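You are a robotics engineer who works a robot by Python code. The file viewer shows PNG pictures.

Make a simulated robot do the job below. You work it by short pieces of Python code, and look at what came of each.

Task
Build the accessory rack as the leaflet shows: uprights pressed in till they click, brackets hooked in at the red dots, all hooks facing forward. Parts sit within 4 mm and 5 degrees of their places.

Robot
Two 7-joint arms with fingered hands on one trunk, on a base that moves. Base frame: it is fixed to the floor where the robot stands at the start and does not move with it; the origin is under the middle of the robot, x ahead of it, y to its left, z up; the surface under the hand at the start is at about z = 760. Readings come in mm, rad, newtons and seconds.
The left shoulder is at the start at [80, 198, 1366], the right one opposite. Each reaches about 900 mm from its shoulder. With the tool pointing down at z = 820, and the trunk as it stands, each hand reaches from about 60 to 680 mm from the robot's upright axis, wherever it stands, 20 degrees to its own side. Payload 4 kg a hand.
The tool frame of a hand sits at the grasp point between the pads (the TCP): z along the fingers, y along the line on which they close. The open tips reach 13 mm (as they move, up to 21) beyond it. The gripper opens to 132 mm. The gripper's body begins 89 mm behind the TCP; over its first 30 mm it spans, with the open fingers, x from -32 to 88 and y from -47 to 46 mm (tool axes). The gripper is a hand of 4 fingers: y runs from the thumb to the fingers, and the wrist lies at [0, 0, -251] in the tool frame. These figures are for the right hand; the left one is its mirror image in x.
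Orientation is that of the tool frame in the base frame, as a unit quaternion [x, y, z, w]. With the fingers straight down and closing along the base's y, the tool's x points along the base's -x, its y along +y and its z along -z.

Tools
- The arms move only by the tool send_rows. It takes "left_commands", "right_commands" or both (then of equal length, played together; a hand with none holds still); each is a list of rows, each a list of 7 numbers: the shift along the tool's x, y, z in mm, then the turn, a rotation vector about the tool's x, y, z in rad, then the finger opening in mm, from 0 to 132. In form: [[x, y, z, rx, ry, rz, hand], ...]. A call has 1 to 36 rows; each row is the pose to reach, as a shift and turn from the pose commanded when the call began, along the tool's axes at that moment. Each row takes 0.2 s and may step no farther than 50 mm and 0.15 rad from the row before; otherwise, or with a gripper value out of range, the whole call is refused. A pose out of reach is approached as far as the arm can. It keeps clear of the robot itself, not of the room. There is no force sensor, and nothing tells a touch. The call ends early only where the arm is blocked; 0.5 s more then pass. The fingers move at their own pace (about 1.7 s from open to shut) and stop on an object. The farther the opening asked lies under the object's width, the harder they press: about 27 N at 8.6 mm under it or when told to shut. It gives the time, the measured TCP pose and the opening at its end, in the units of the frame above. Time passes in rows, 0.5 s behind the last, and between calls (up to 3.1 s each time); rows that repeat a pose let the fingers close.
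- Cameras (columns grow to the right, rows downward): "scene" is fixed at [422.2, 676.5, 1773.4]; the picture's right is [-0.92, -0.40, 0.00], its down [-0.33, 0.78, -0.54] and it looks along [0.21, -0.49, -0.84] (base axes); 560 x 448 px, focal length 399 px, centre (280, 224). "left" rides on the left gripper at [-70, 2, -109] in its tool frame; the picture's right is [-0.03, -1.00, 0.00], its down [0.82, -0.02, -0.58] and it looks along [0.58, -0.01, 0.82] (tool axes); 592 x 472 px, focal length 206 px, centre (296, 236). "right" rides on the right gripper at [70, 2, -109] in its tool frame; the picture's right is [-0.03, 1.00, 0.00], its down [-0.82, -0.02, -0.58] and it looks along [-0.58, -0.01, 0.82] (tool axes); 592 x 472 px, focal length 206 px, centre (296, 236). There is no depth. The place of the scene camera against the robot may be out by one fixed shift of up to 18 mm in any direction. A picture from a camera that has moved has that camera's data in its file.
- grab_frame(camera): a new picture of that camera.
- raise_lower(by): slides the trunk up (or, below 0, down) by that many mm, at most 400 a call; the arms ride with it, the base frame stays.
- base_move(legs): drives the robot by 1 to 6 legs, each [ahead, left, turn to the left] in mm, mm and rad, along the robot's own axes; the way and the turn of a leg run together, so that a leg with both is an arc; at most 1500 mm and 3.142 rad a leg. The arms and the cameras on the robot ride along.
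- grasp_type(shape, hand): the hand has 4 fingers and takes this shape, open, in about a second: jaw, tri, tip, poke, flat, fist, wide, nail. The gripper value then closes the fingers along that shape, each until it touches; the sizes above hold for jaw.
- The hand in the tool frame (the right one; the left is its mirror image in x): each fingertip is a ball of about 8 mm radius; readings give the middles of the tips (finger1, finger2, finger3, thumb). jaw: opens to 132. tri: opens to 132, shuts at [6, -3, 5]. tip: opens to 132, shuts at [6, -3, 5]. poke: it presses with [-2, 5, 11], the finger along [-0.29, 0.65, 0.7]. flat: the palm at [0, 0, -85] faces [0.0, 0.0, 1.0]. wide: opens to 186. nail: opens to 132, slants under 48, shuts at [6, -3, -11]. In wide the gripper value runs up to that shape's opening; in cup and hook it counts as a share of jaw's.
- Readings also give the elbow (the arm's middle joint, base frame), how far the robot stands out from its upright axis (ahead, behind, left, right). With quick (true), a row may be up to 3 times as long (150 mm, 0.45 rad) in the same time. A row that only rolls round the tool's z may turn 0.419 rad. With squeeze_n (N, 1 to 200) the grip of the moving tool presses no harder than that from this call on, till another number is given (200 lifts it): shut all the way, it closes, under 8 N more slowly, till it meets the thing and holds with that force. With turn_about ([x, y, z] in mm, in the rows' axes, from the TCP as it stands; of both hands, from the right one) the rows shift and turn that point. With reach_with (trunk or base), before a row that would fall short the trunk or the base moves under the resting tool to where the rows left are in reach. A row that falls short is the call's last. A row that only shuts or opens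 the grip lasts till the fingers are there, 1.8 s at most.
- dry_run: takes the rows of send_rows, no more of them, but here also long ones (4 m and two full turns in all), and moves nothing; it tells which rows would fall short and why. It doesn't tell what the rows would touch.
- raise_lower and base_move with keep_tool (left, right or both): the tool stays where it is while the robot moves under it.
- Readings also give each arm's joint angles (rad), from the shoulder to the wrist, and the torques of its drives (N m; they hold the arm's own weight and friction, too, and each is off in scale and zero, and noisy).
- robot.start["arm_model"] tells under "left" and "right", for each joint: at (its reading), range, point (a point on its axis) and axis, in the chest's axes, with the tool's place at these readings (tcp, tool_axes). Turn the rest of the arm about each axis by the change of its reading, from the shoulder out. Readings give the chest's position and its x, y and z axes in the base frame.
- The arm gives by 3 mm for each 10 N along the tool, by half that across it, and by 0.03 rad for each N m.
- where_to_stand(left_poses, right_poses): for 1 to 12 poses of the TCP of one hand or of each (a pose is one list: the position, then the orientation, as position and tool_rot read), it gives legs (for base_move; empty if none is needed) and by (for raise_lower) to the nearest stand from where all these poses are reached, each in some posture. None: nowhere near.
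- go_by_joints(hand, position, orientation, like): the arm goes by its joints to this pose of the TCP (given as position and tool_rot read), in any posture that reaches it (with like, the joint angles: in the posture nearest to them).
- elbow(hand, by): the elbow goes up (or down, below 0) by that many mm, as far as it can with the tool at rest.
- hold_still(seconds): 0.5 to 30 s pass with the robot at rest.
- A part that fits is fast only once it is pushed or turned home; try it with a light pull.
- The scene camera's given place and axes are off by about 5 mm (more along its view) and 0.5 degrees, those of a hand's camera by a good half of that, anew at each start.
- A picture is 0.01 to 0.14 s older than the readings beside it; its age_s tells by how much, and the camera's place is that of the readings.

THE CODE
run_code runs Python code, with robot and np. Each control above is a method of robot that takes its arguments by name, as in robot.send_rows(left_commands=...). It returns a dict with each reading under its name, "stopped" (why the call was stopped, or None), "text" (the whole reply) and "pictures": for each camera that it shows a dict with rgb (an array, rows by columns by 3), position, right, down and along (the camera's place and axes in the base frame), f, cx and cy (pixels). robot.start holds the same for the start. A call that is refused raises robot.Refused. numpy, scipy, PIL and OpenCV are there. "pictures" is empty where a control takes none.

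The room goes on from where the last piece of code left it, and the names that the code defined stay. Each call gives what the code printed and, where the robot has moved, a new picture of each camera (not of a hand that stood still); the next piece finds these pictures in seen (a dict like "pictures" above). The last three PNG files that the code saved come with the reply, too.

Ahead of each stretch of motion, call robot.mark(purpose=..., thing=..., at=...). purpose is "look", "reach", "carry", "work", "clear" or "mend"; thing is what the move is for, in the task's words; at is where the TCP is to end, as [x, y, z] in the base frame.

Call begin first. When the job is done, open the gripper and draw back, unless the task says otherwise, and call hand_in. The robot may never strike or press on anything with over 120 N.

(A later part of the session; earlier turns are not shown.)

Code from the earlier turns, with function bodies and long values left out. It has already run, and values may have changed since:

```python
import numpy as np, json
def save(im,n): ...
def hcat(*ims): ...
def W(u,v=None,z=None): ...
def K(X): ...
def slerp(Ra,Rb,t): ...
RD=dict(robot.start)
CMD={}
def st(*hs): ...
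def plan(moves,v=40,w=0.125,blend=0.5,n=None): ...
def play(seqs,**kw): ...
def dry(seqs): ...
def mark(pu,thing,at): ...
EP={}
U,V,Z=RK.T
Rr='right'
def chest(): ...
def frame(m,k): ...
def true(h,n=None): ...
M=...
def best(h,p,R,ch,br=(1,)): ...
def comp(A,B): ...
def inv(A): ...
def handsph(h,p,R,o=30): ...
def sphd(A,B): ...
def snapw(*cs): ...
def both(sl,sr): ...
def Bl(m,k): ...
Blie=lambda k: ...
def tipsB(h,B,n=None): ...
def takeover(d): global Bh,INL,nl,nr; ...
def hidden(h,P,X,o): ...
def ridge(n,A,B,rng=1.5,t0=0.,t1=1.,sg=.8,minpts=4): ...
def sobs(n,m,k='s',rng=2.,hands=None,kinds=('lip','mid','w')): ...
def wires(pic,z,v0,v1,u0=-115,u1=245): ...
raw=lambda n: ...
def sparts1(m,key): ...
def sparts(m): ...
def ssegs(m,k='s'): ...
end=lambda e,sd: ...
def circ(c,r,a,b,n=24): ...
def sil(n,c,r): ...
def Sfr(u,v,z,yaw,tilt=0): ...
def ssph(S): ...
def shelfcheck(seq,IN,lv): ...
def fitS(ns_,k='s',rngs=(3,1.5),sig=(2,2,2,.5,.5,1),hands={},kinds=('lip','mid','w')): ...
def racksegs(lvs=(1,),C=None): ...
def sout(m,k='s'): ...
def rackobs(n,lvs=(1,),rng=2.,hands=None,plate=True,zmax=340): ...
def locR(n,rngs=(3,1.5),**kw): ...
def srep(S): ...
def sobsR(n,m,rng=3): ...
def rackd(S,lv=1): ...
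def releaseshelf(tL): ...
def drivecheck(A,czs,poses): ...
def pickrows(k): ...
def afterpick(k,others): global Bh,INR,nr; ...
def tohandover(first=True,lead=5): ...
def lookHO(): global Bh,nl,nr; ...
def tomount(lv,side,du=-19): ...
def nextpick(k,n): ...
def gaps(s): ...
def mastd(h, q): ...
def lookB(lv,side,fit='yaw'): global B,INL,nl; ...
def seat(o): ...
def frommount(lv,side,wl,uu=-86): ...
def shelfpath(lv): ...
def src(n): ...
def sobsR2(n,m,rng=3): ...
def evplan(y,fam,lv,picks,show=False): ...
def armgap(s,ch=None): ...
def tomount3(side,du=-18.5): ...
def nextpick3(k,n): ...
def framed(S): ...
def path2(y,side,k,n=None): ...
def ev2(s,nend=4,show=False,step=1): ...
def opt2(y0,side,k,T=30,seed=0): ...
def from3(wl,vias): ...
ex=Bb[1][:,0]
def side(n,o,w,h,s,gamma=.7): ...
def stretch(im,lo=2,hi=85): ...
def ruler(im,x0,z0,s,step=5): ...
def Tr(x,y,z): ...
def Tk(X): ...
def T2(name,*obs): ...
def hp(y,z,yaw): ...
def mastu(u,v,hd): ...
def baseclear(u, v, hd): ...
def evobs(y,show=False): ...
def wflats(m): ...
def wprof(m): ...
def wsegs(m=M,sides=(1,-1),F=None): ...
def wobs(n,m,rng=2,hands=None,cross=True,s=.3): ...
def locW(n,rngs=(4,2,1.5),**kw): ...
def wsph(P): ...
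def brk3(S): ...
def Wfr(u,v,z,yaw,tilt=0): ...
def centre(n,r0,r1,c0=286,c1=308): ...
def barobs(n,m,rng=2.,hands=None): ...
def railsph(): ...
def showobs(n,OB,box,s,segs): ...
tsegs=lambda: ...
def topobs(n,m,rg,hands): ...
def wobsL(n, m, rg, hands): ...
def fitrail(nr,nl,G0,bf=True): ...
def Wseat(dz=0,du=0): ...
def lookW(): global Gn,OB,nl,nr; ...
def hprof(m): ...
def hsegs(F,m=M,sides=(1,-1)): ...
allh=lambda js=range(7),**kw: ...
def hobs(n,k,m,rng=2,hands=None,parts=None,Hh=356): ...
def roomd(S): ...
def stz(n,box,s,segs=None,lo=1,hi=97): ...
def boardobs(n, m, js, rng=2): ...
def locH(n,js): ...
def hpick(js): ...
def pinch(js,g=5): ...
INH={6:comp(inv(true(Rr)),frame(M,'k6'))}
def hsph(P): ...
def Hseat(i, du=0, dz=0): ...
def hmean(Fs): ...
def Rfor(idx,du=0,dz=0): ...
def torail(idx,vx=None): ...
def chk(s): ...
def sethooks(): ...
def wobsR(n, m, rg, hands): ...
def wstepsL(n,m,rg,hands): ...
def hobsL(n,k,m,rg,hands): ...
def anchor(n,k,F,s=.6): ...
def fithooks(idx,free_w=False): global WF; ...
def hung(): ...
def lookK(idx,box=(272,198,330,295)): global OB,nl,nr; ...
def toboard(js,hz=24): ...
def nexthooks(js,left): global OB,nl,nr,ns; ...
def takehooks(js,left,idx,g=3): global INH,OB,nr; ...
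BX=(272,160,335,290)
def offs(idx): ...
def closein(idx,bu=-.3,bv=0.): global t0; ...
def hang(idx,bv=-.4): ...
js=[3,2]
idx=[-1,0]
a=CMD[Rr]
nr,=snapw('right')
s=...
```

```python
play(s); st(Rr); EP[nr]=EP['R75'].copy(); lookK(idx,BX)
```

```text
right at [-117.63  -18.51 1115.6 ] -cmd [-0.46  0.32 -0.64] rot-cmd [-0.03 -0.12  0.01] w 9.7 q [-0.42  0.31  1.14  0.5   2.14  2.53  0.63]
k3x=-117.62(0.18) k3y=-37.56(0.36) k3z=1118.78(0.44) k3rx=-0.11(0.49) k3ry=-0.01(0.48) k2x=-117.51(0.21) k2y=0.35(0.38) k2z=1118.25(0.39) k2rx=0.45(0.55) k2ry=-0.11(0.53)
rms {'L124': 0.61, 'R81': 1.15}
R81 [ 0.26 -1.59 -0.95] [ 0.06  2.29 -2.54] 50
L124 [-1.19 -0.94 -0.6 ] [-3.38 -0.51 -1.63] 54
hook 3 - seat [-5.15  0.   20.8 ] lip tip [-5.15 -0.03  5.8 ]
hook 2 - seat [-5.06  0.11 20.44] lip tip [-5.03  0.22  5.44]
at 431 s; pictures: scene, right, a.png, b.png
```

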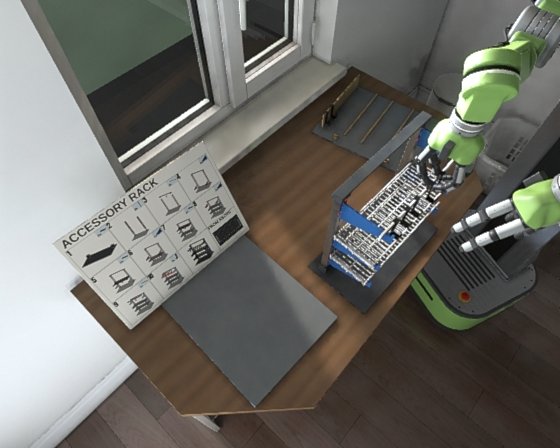

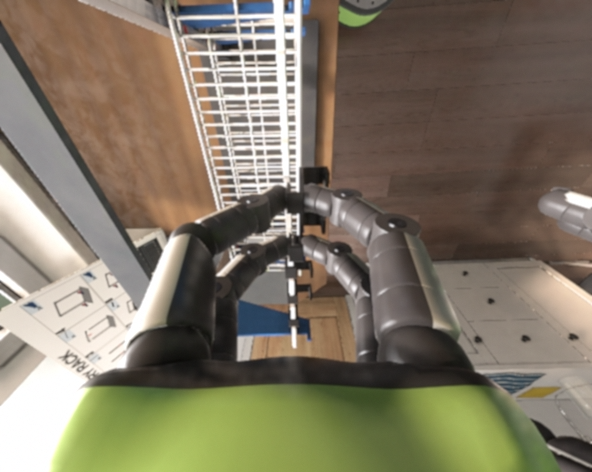

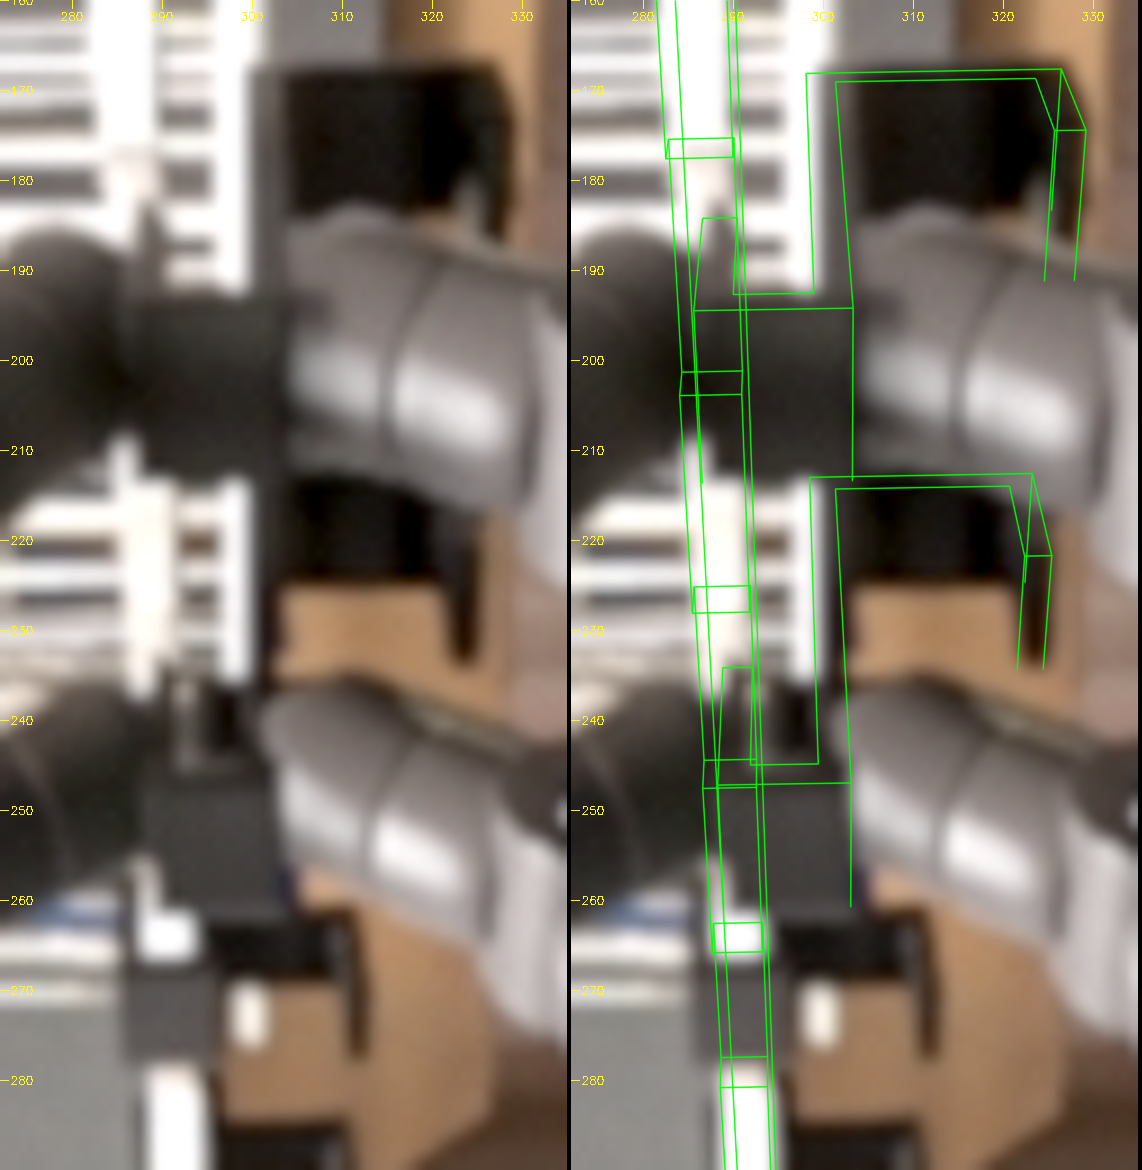

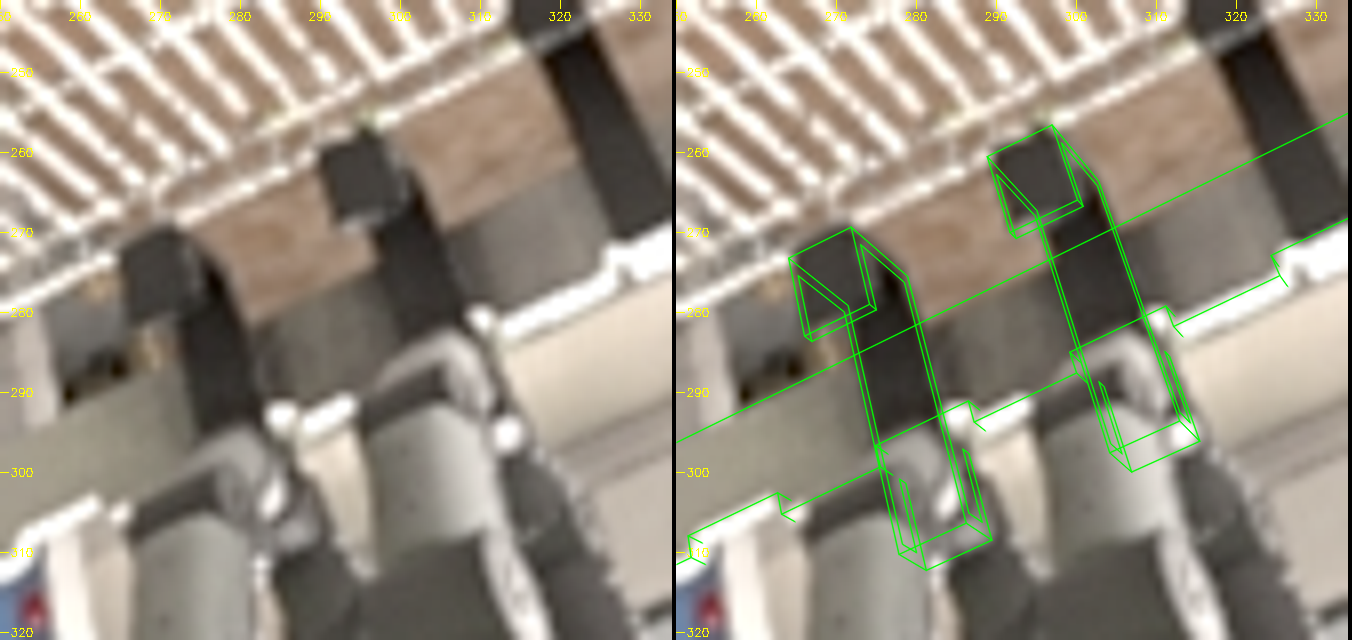

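```python
closein(idx,bu=.2,bv=0)
```

```text
[ 5.3 -0.1 -3.3]
right at [-113.    -18.64 1113.  ] -cmd [-1.14  0.26  0.08] rot-cmd [-0.03 -0.12  0.01] w 9.7 q [-0.41  0.3   1.14  0.5   2.14  2.52  0.62]
(array([-0.14, -1.06,  0.44]), array([ 0.25, -0.04, -0.03]))
k3x=-113.02(0.18) k3y=-37.97(0.33) k3z=1116.60(0.45) k3rx=-0.82(0.53) k3ry=0.01(0.49) k2x=-112.87(0.21) k2y=-0.57(0.38) k2z=1116.47(0.39) k2rx=0.45(0.55) k2ry=-0.20(0.54)
rms {'L125': 0.68, 'R82': 1.18}
R82 [-0.11 -0.15 -1.17] [-2.13  1.11 -2.19] 52
L125 [-0.88 -0.68 -0.46] [-2.98  0.2  -2.96] 50
hook 3 - seat [-0.55 -0.4  18.63] lip tip [-0.55 -0.62  3.64]
hook 2 - seat [-0.42 -0.82 18.66] lip tip [-0.36 -0.7   3.66]
at 432 s; pictures: scene, right, a.png, b.png
```

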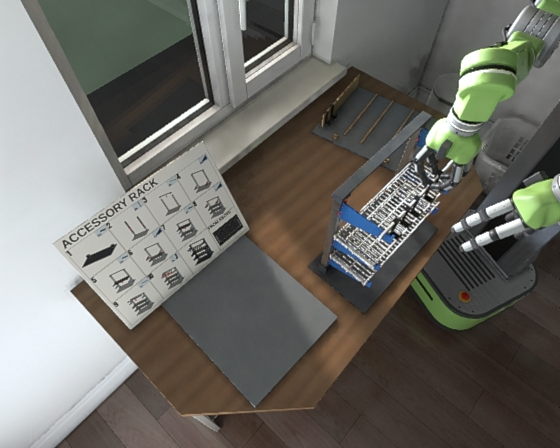

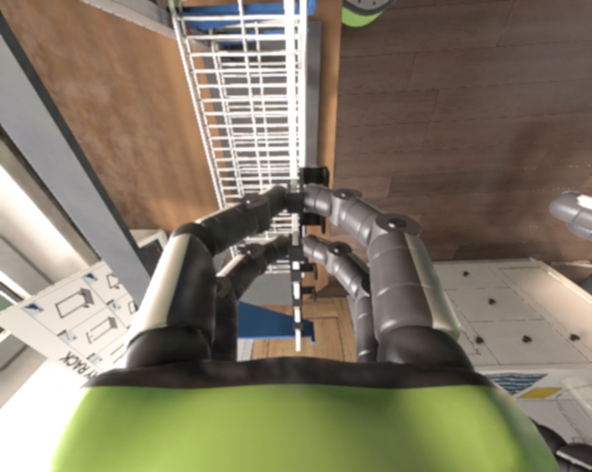

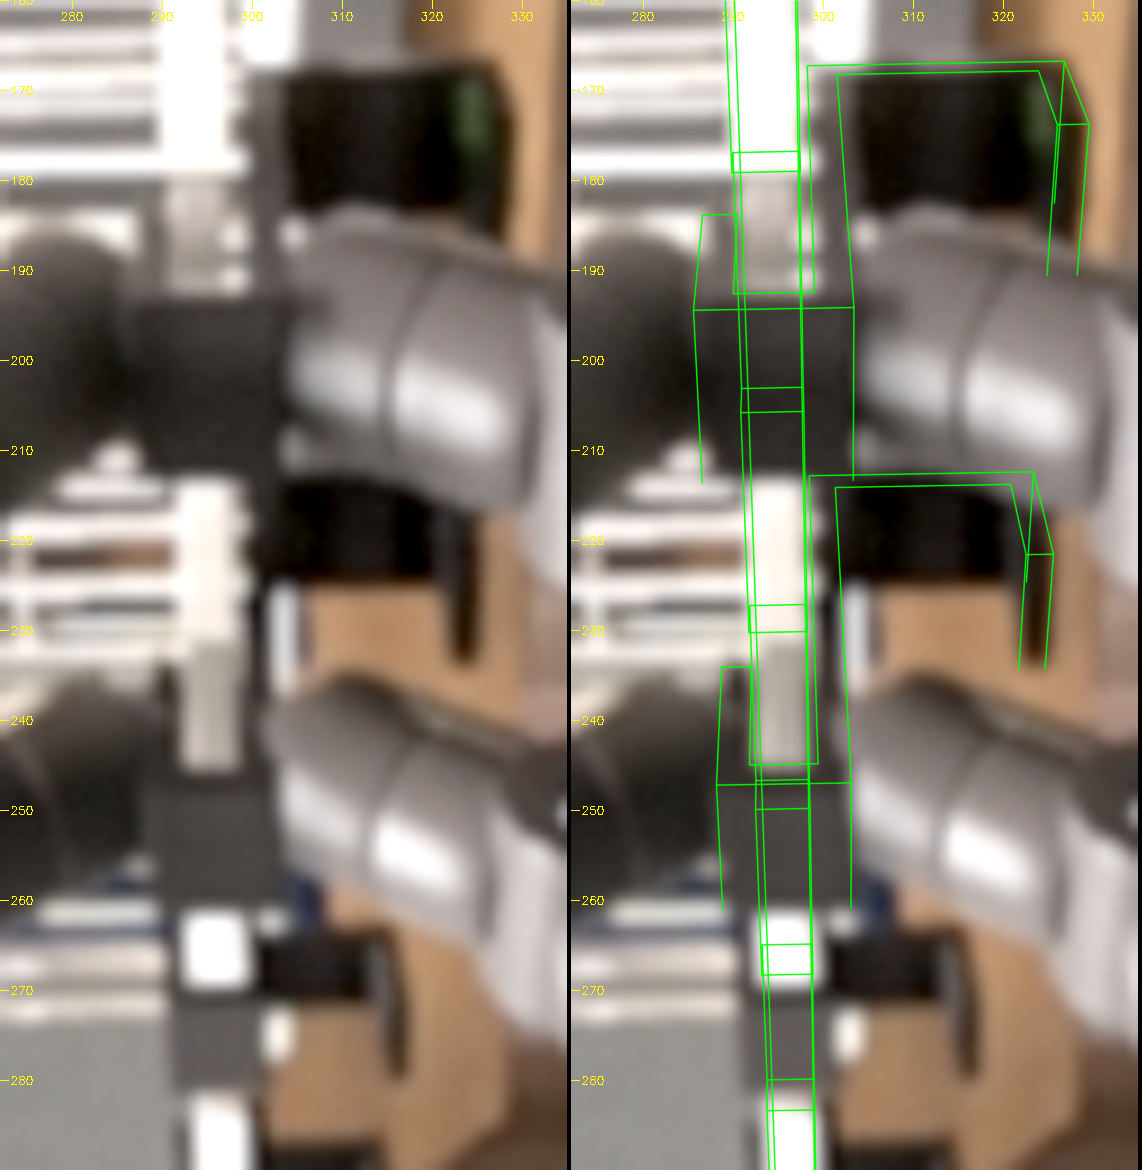

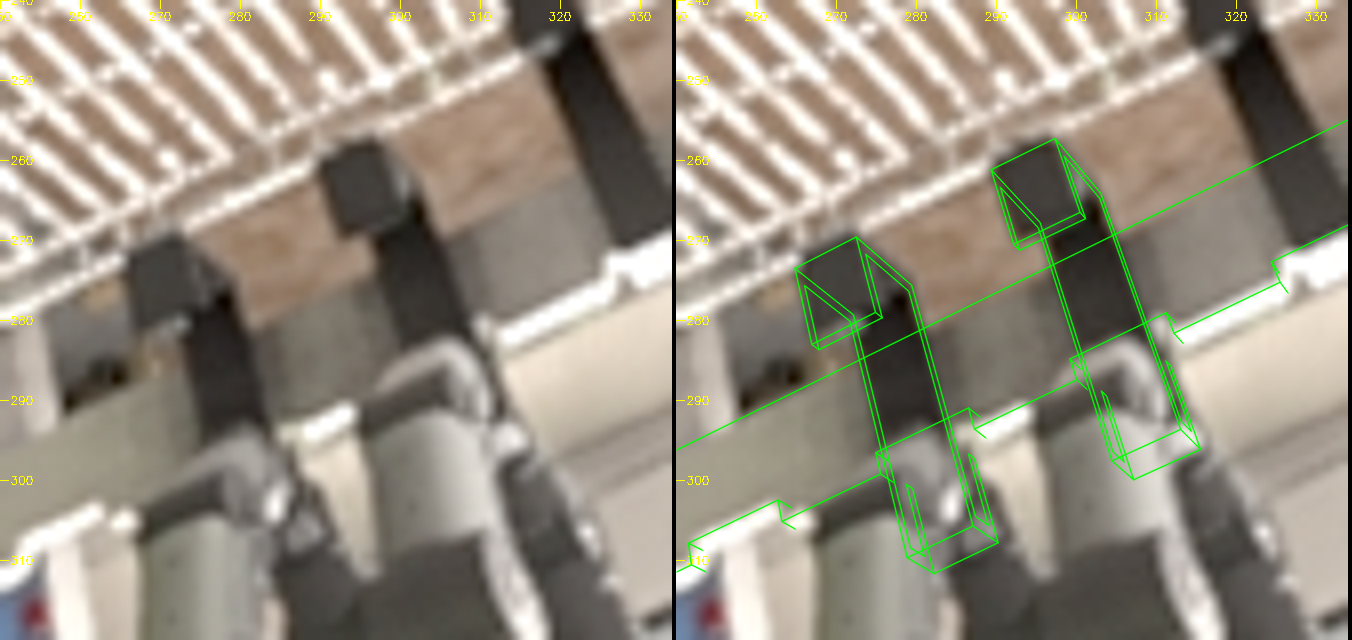

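```python
print(idx, offs(idx).round(1))
hang(idx,bv=0)
```

```text
[-1, 0] [-0.5 -0.6 18.6]
right at [-113.41  -17.51 1095.2 ] -cmd [-2.04  0.77  2.52] rot-cmd [ 0.13 -0.09  0.01] w 9.8 q [-0.41  0.29  1.09  0.55  2.18  2.48  0.66]
(array([ 0.12,  0.8 , -4.83]), array([-0.22, -0.11, -0.07]))
k3x=-112.04(0.18) k3y=-37.70(0.31) k3z=1099.37(0.46) k3rx=0.35(0.46) k3ry=-0.26(0.48) k2x=-111.99(0.20) k2y=0.58(0.37) k2z=1098.07(0.40) k2rx=0.60(0.55) k2ry=-0.25(0.53)
rms {'L126': 0.58, 'R83': 1.15}
R83 [ 0.63 -1.5  -0.77] [-0.24  0.63 -2.02] 47
L126 [-1.18 -1.24 -0.49] [-2.6  -0.06 -1.19] 51
hook 3 - seat [ 0.44 -0.14  1.4 ] lip tip [  0.5   -0.05 -13.6 ]
hook 2 - seat [0.46 0.34 0.27] lip tip [  0.53   0.49 -14.73]
at 434 s; pictures: scene, right, a.png, b.png
```

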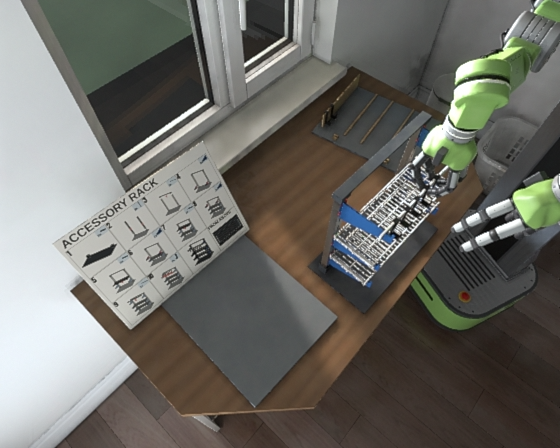

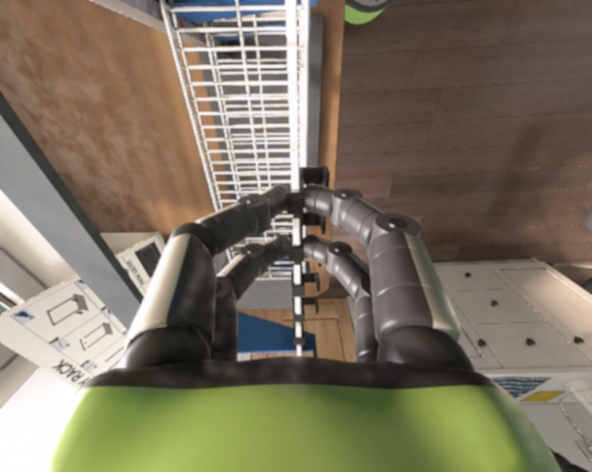

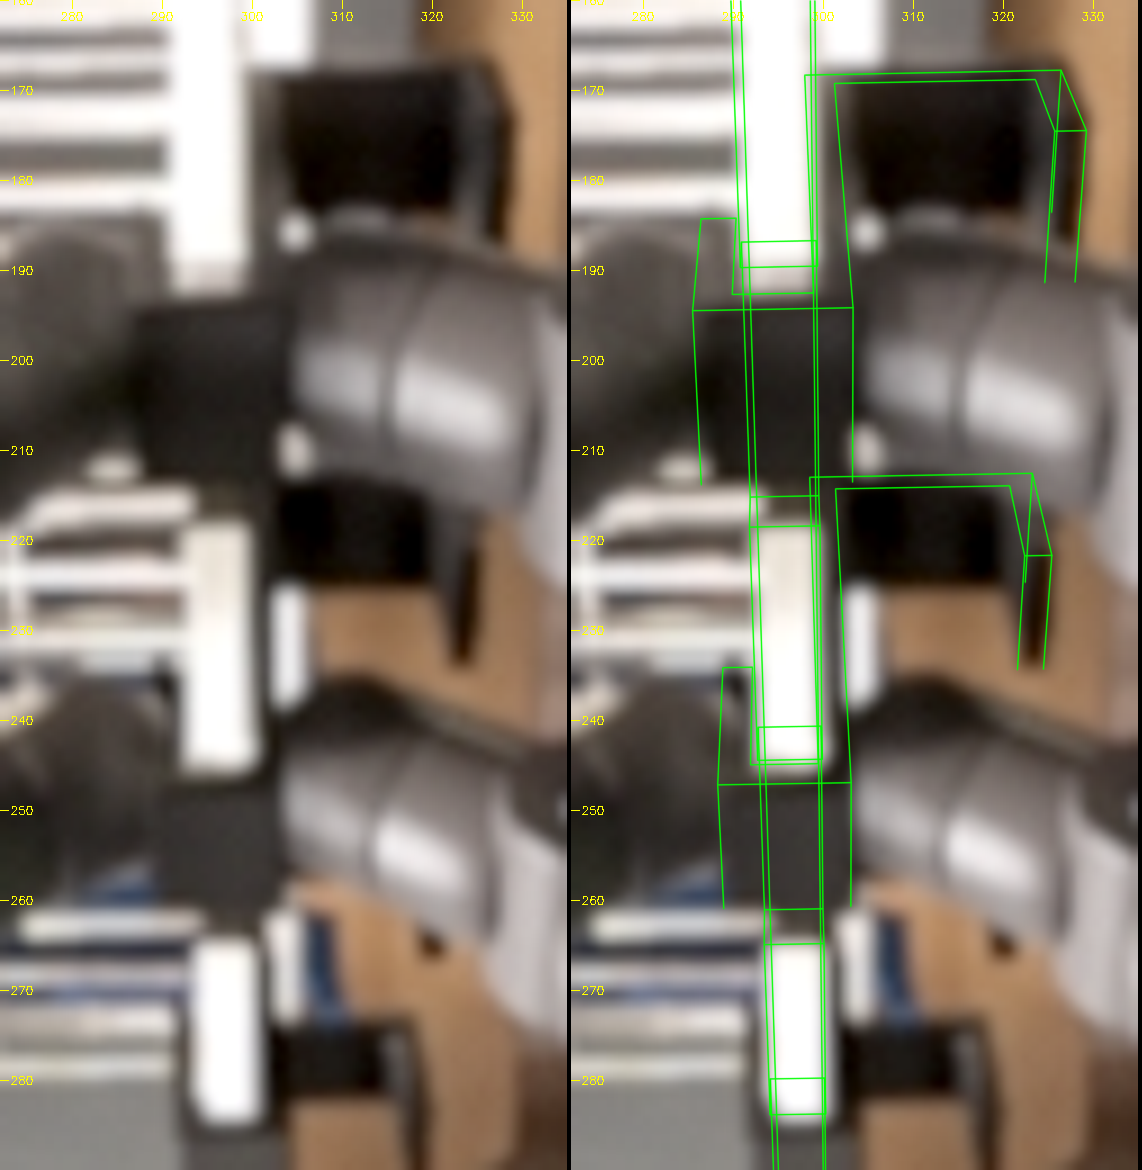

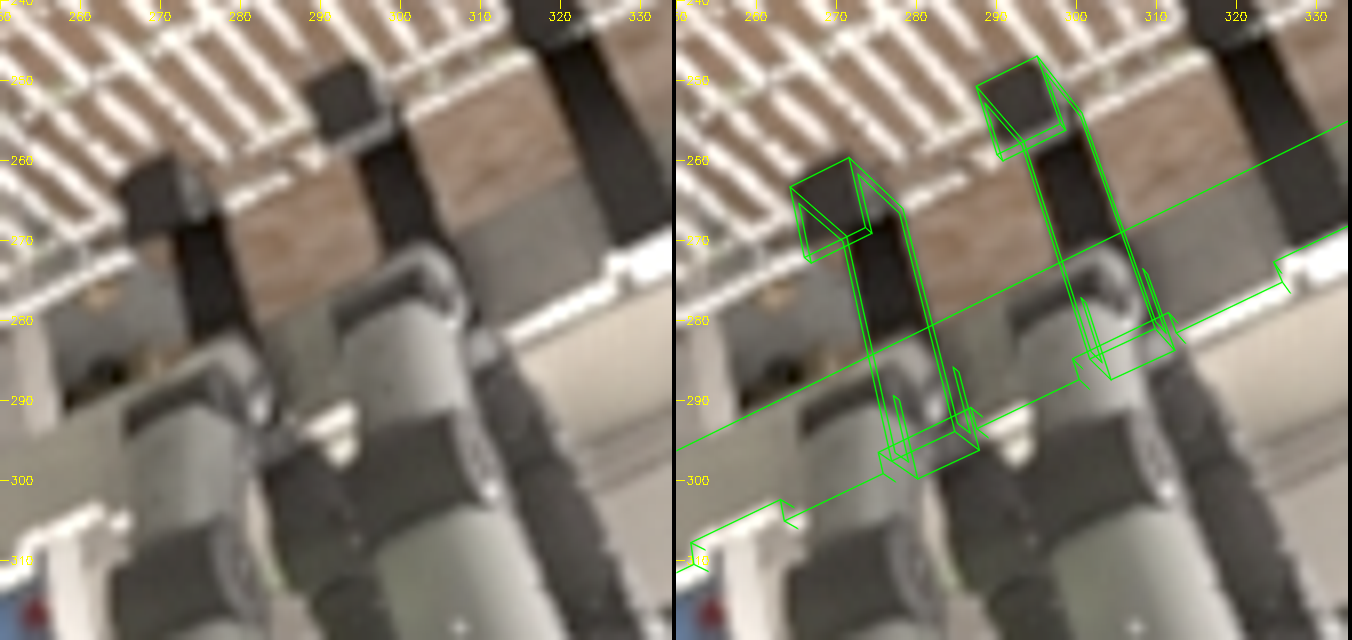

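```python
nexthooks([1,0],range(2))
```

```text
23 rows: every row is in reach
right fingertips at the last pose, as now bent (base frame): [[683.0, -367.0, 846.0], [689.0, -332.0, 846.0], [708.0, -335.0, 846.0], [702.0, -372.0, 846.0]]
margin 0.24 frame 26
right at [ 369.76 -293.15  848.9 ] -cmd [ 0.07 -0.    0.3 ] rot-cmd [ 0.04 -0.16  0.03] w 21.5 q [ 0.71  0.42  0.54  0.36  2.68  1.57 -0.14]
R84 shift [0.16 1.28 0.02] rot [ 0.43 -0.04  2.38] sd [0.47 0.55 0.68 2.81 2.93 2.57] rms 1.28 n 6
[325.64 -57.85 848.86] [324.7 -58.9 824.6]
at 440 s; pictures: scene, right, a.png, b.png
```

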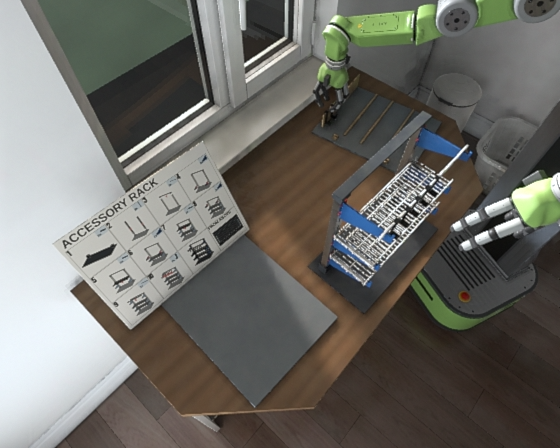

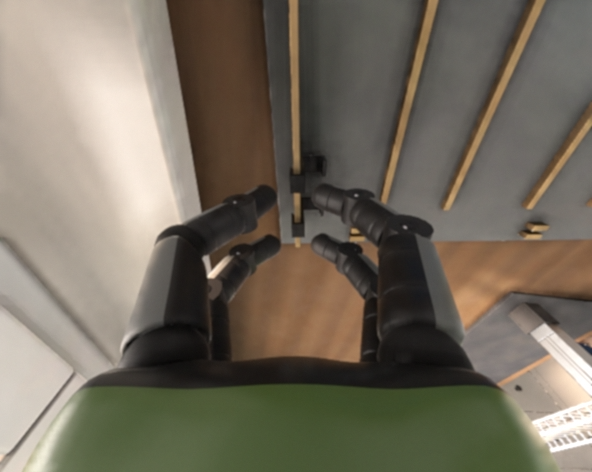

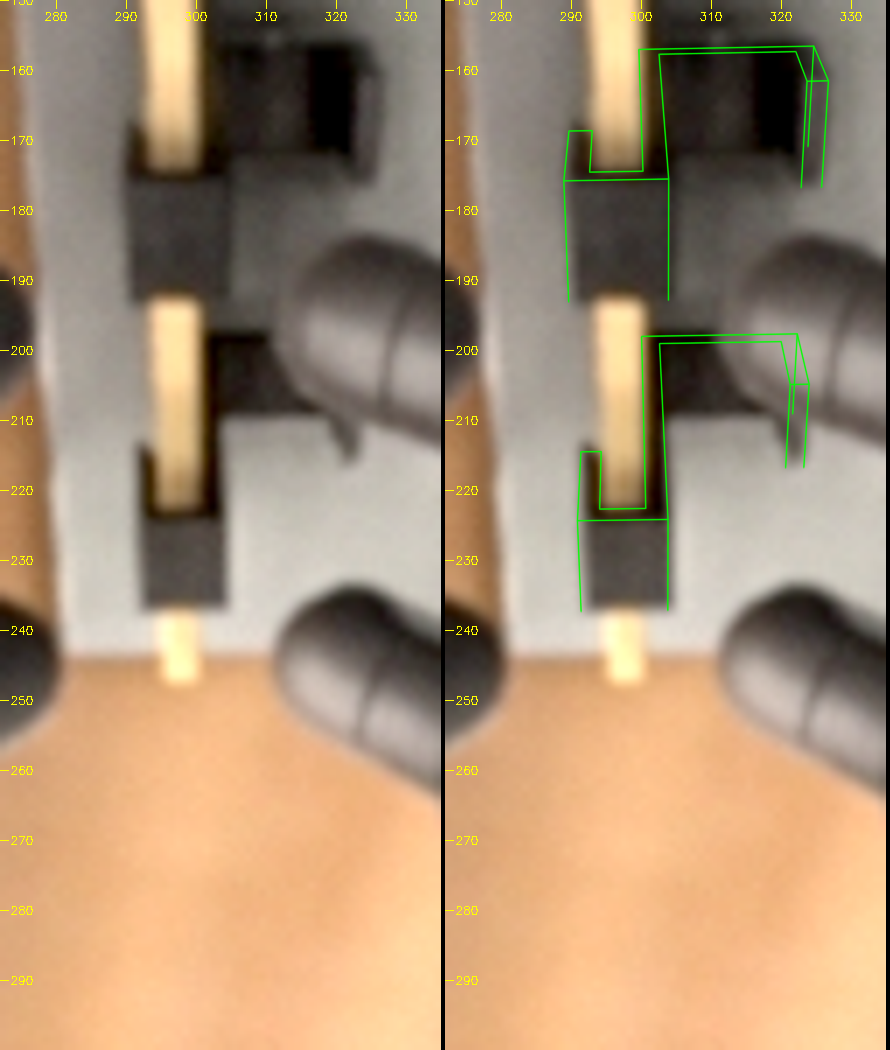

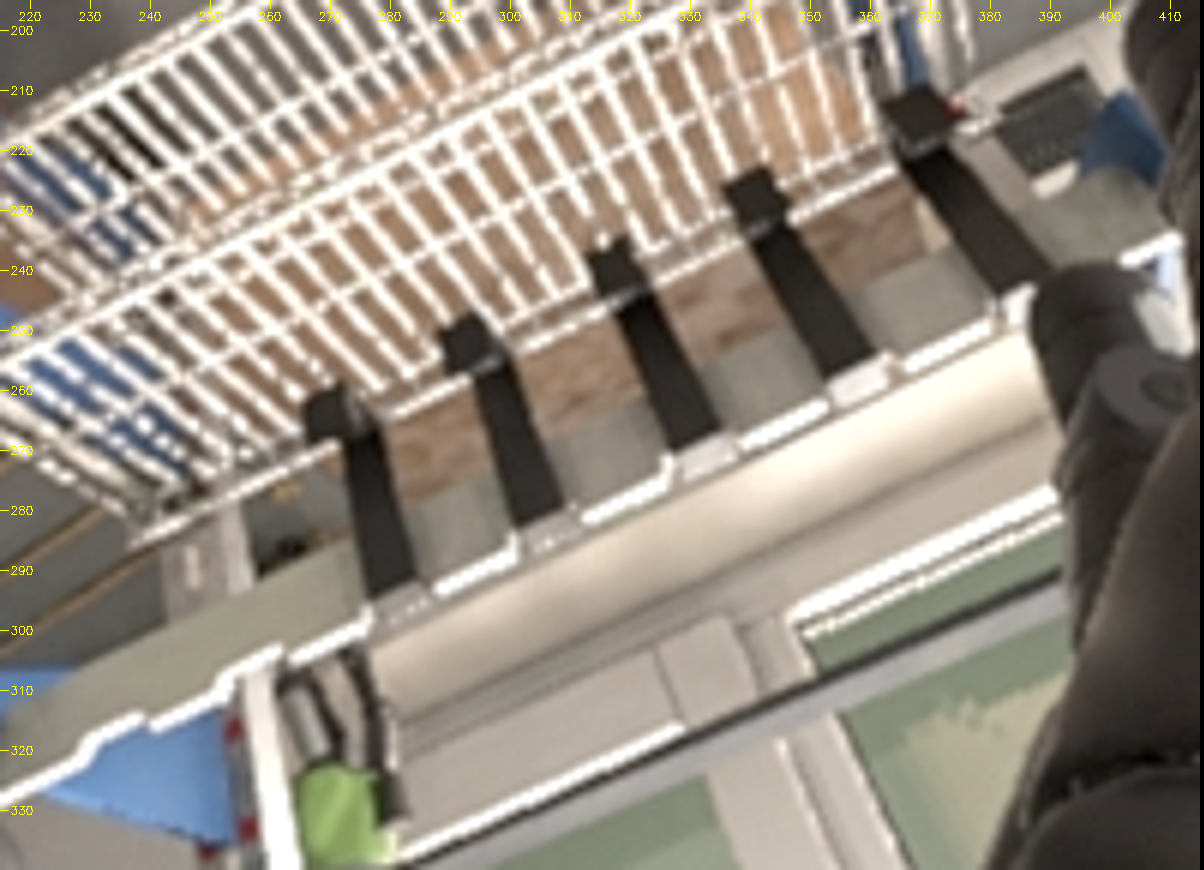

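```python
ch=chest(); print(ch if not isinstance(ch,tuple) else ch[0])
P=Rfor([-3,-2]); print(K(P[0]).round(1))
for v in (-94.5,-60,-20,25):
    for u in (-118,-50,50):
        print(v,u,[round(float(best(Rr,W(u,v,z),P[1],ch)[1]),2) for z in (1095,1115,1140,1160,1175,1195)])
Q,m=best(Rr,P[0]+Z*19,P[1],ch); print(Q.round(2),m)
print(robot.start['arm_model']['right']['range'] if 'range' in robot.start['arm_model']['right'] else [j['range'] for j in robot.start['arm_model']['right']['joints']] if 'joints' in robot.start['arm_model']['right'] else robot.start['arm_model']['right'].keys())
```

```text
[ -12.3 -359.1 1432.6]
[-112.7  -96.7 1098.1]
-94.5 -118 [0.17, 0.16, 0.05, -0.08, -0.08, -9.0]
-94.5 -50 [0.17, 0.15, 0.05, -0.08, -0.08, -9.0]
-94.5 50 [0.27, 0.16, 0.15, 0.06, -0.09, -0.09]
-60 -118 [0.31, 0.26, 0.16, 0.16, 0.11, 0.04]
-60 -50 [0.31, 0.26, 0.15, 0.15, 0.1, 0.04]
-60 50 [0.35, 0.3, 0.25, 0.17, 0.15, 0.15]
-20 -118 [0.43, 0.33, 0.31, 0.25, 0.17, 0.16]
-20 -50 [0.43, 0.33, 0.31, 0.25, 0.17, 0.15]
-20 50 [0.43, 0.36, 0.3, 0.28, 0.2, 0.15]
25 -118 [0.43, 0.43, 0.31, 0.31, 0.3, 0.2]
25 -50 [0.43, 0.43, 0.31, 0.31, 0.3, 0.2]
25 50 [0.43, 0.43, 0.36, 0.3, 0.3, 0.26]
[-0.43 -0.13  1.5   0.65  1.99  2.71  0.48] 0.15544934930162002
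[[-1.8675, 1.8675], [-1.15192, 2.16421], [-0.45379, 1.65806], [0.03491, 2.56563], [-2.86234, 2.86234], [-2.86234, 2.86234], [-3.00197, 3.00197]]
at 440 s; pictures: none, as the robot has not moved
```

```python
js=[1,0]; idx=[-3,-2]; g=3; left_=range(2)
pinch(js,g); pr_=nr; nr,=snapw('right'); EP[nr]=EP[pr_].copy(); locH(nr,left_); print(Tk(true(Rr)[0]))
INH={j:comp(inv(true(Rr)),frame(M,'k%d'%j)) for j in js}; im0=stz(nr,(266,160,332,275),6,allh(js,sides=(-1,)))
ft=np.array(RD['right_fingertips']); print(ft[0,1]-ft[3,1],ft[1,1]-ft[2,1])
if abs(Tk(true(Rr)[0])[2]-824.6)<3 and min(ft[0,1]-ft[3,1],ft[1,1]-ft[2,1])>19.5:
    mark('carry','hook',Rfor(idx)[0]); a=CMD[Rr]
    play({Rr:[(a[0]+Z*d-ex*e,a[1],g) for d,e in((3,0),(10,0),(20,0),(34,1.5))]}); st(Rr); print(RD['right_fingertips'])
    nr,=snapw('right'); sethooks()
    save(hcat(im0,stz(nr,(266,160,332,275),6),stz(nr,(266,160,332,275),6,allh(js,sides=(-1,)))),'a.png')
else:
    print('not lifted'); save(im0,'a.png')
```

```text
right at [ 369.39 -293.29  825.8 ] -cmd [0.43 1.06 1.46] rot-cmd [-0.02  0.18  0.05] w 7.9 q [ 0.71  0.51  0.4   0.33  2.72  1.47 -0.1 ]
[[18.4, 10.0, 5.2], [-17.5, 9.7, 4.1], [-18.8, -10.5, 3.3], [19.7, -9.6, 5.3]]
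R85 shift [ 0.66 -0.22 -0.28] rot [-0.44 -0.23  1.97] sd [0.4  0.52 0.63 2.78 2.95 2.44] rms 0.98 n 6
[324.47 -59.13 825.31]
19.6 20.2
right at [ 366.25 -294.33  860.1 ] -cmd [-1.22  0.29  1.76] rot-cmd [0.03 0.02 0.05] w 7.9 q [ 0.71  0.37  0.63  0.35  2.67  1.61 -0.15]
[[18.4, 10.0, 5.2], [-18.3, 10.3, 4.8], [-18.8, -10.5, 3.3], [19.7, -9.6, 5.3]]
at 444 s; pictures: scene, right, a.png
```

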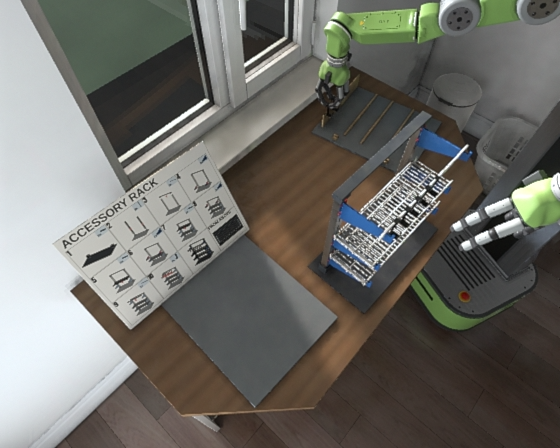

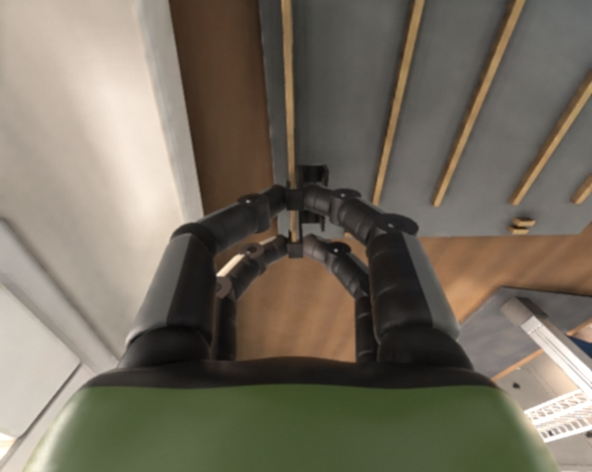

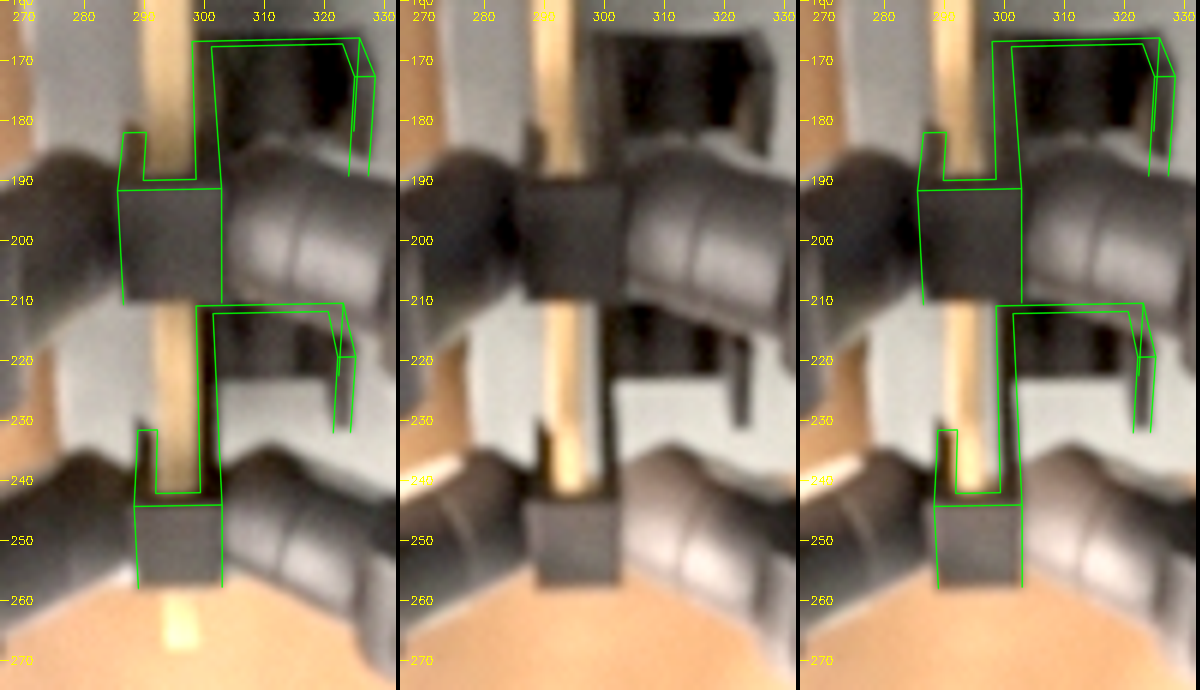

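```python
s0=torail(idx,25)
for P in s0[Rr]: print(K(P[0]).round(0),end=' ')
print()
a=CMD[Rr]; P=Rfor(idx,-4.5,18.5); k=K(P[0]); k0=K(a[0]); print(k.round(1),k0.round(1))
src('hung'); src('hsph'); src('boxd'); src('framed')
```

```text
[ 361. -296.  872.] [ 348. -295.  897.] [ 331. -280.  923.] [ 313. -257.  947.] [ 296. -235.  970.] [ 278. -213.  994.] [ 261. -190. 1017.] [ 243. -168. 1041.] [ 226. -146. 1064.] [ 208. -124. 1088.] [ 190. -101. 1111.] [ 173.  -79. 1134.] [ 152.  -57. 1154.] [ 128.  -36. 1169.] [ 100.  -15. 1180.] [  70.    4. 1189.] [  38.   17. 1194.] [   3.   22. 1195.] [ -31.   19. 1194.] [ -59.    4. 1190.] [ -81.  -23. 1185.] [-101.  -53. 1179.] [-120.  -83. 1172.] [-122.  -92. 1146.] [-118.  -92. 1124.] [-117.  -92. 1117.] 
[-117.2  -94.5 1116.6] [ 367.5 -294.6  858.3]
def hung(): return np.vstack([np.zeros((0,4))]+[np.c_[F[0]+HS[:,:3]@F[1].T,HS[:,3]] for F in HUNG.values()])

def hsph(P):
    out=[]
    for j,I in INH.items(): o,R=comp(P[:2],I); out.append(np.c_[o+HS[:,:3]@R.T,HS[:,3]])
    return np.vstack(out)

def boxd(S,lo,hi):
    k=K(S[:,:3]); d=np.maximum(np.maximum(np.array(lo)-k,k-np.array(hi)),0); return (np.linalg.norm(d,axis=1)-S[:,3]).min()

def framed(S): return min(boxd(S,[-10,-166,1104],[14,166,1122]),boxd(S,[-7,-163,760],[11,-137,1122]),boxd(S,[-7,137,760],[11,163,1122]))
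at 444 s; pictures: none, as the robot has not moved
```

```python
a=CMD[Rr]; Pt=Rfor(idx,-4.5,18.5); Pt=(Pt[0]+V*2.2,Pt[1]); k=K(Pt[0]); k0=K(a[0])
def path(v1=-5,v2=-25,v3=-58,z3=1166):
    return plan({Rr:[(a[0]-ex*22+Z*45,a[1]),(W(150,v1-55,1165),slerp(a[1],Pt[1],.7)),(W(50,v1-5,1196),Pt[1]),(W(-50,v2,1194),Pt[1]),(W(k[0]-9,v3,z3),Pt[1]),(W(k[0]-4,k[1]+7,k[2]+18),Pt[1]),Pt]},v=38)
s=path(); r=dry(s); chk(s)
print([K(P[0]).round(0).tolist() for P in s[Rr]][-12:])
print('hung',[round(sphd(hung(),hsph(P))) for P in s[Rr]][-9:],[round(sphd(hung(),handsph(Rr,*P))) for P in s[Rr]][-9:])
print('hand-frame',[round(framed(handsph(Rr,*P))) for P in s[Rr]][-14:])
```

```text
24 rows: every row is in reach
right fingertips at the last pose, as now bent (base frame): [[290.0, -9.0, 1111.0], [303.0, 25.0, 1112.0], [322.0, 17.0, 1112.0], [309.0, -17.0, 1111.0]]
margin [0.31, 0.4, 0.49, 0.53, 0.53, 0.53, 0.53, 0.48, 0.42, 0.41, 0.3, 0.29, 0.27, 0.21, 0.16, 0.13, 0.14, 0.14, 0.14, 0.14, 0.14, 0.14, 0.14, 0.14]
hook-frame [341, 329, 307, 284, 261, 240, 220, 202, 184, 169, 147, 127, 104, 78, 49, 27, 25, 28, 50, 80, 106, 106, 102, 100]
hook-rail [114, 82, 53, 32, 20, 8, 4, 1]
left [245, 233, 201, 170, 139, 110, 90, 99, 107, 108] room 71
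[[144.0, -62.0, 1160.0], [117.0, -44.0, 1174.0], [85.0, -28.0, 1185.0], [52.0, -18.0, 1192.0], [16.0, -16.0, 1195.0], [-20.0, -21.0, 1194.0], [-56.0, -30.0, 1189.0], [-89.0, -42.0, 1180.0], [-119.0, -57.0, 1167.0], [-122.0, -79.0, 1142.0], [-119.0, -90.0, 1123.0], [-117.0, -92.0, 1117.0]]
hung [144, 114, 85, 57, 35, 21, 11, 20, 22] [162, 138, 115, 92, 71, 56, 35, 28, 27]
hand-frame [122, 113, 103, 88, 75, 63, 60, 59, 64, 75, 88, 80, 67, 62]
at 444 s; pictures: scene
```

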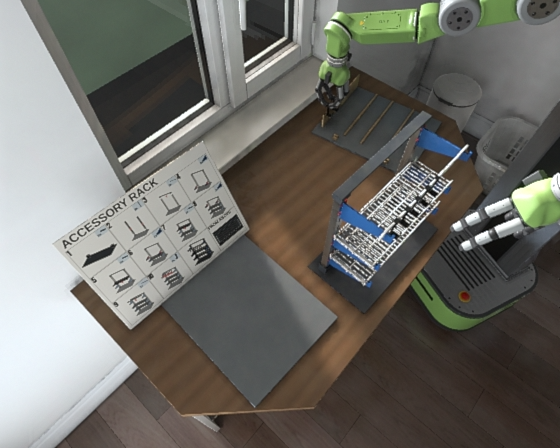

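```python
Pt=(Pt[0]+Z*1.0,Pt[1]); k=K(Pt[0]); s=path(); 
mark('carry','hook',Rfor(idx)[0]); play(s); st(Rr); EP[nr]=EP['R81'].copy(); lookK(idx,BX)
```

```text
right at [-116.61  -92.23 1118.3 ] -cmd [0.62 0.08 0.68] rot-cmd [0.07 0.19 0.01] w 7.9 q [-0.43 -0.1   1.51  0.59  2.02  2.68  0.52]
k1x=-116.36(0.20) k1y=-112.11(0.30) k1z=1119.29(0.47) k1rx=0.15(0.46) k1ry=0.31(0.46) k0x=-116.24(0.21) k0y=-75.07(0.39) k0z=1119.30(0.42) k0rx=0.69(0.55) k0ry=0.15(0.52)
rms {'L128': 0.89, 'R87': 0.87}
R87 [ 0.9  -0.7  -1.34] [ 0.87  2.88 -1.44] 46
L128 [-0.98 -0.59  0.32] [-3.11  0.57  1.37] 48
hook 1 - seat [-3.85  1.08 20.99] lip tip [-3.93  1.12  5.99]
hook 0 - seat [-3.75  0.31 21.17] lip tip [-3.79  0.49  6.17]
at 450 s; pictures: scene, right, a.png, b.png
```

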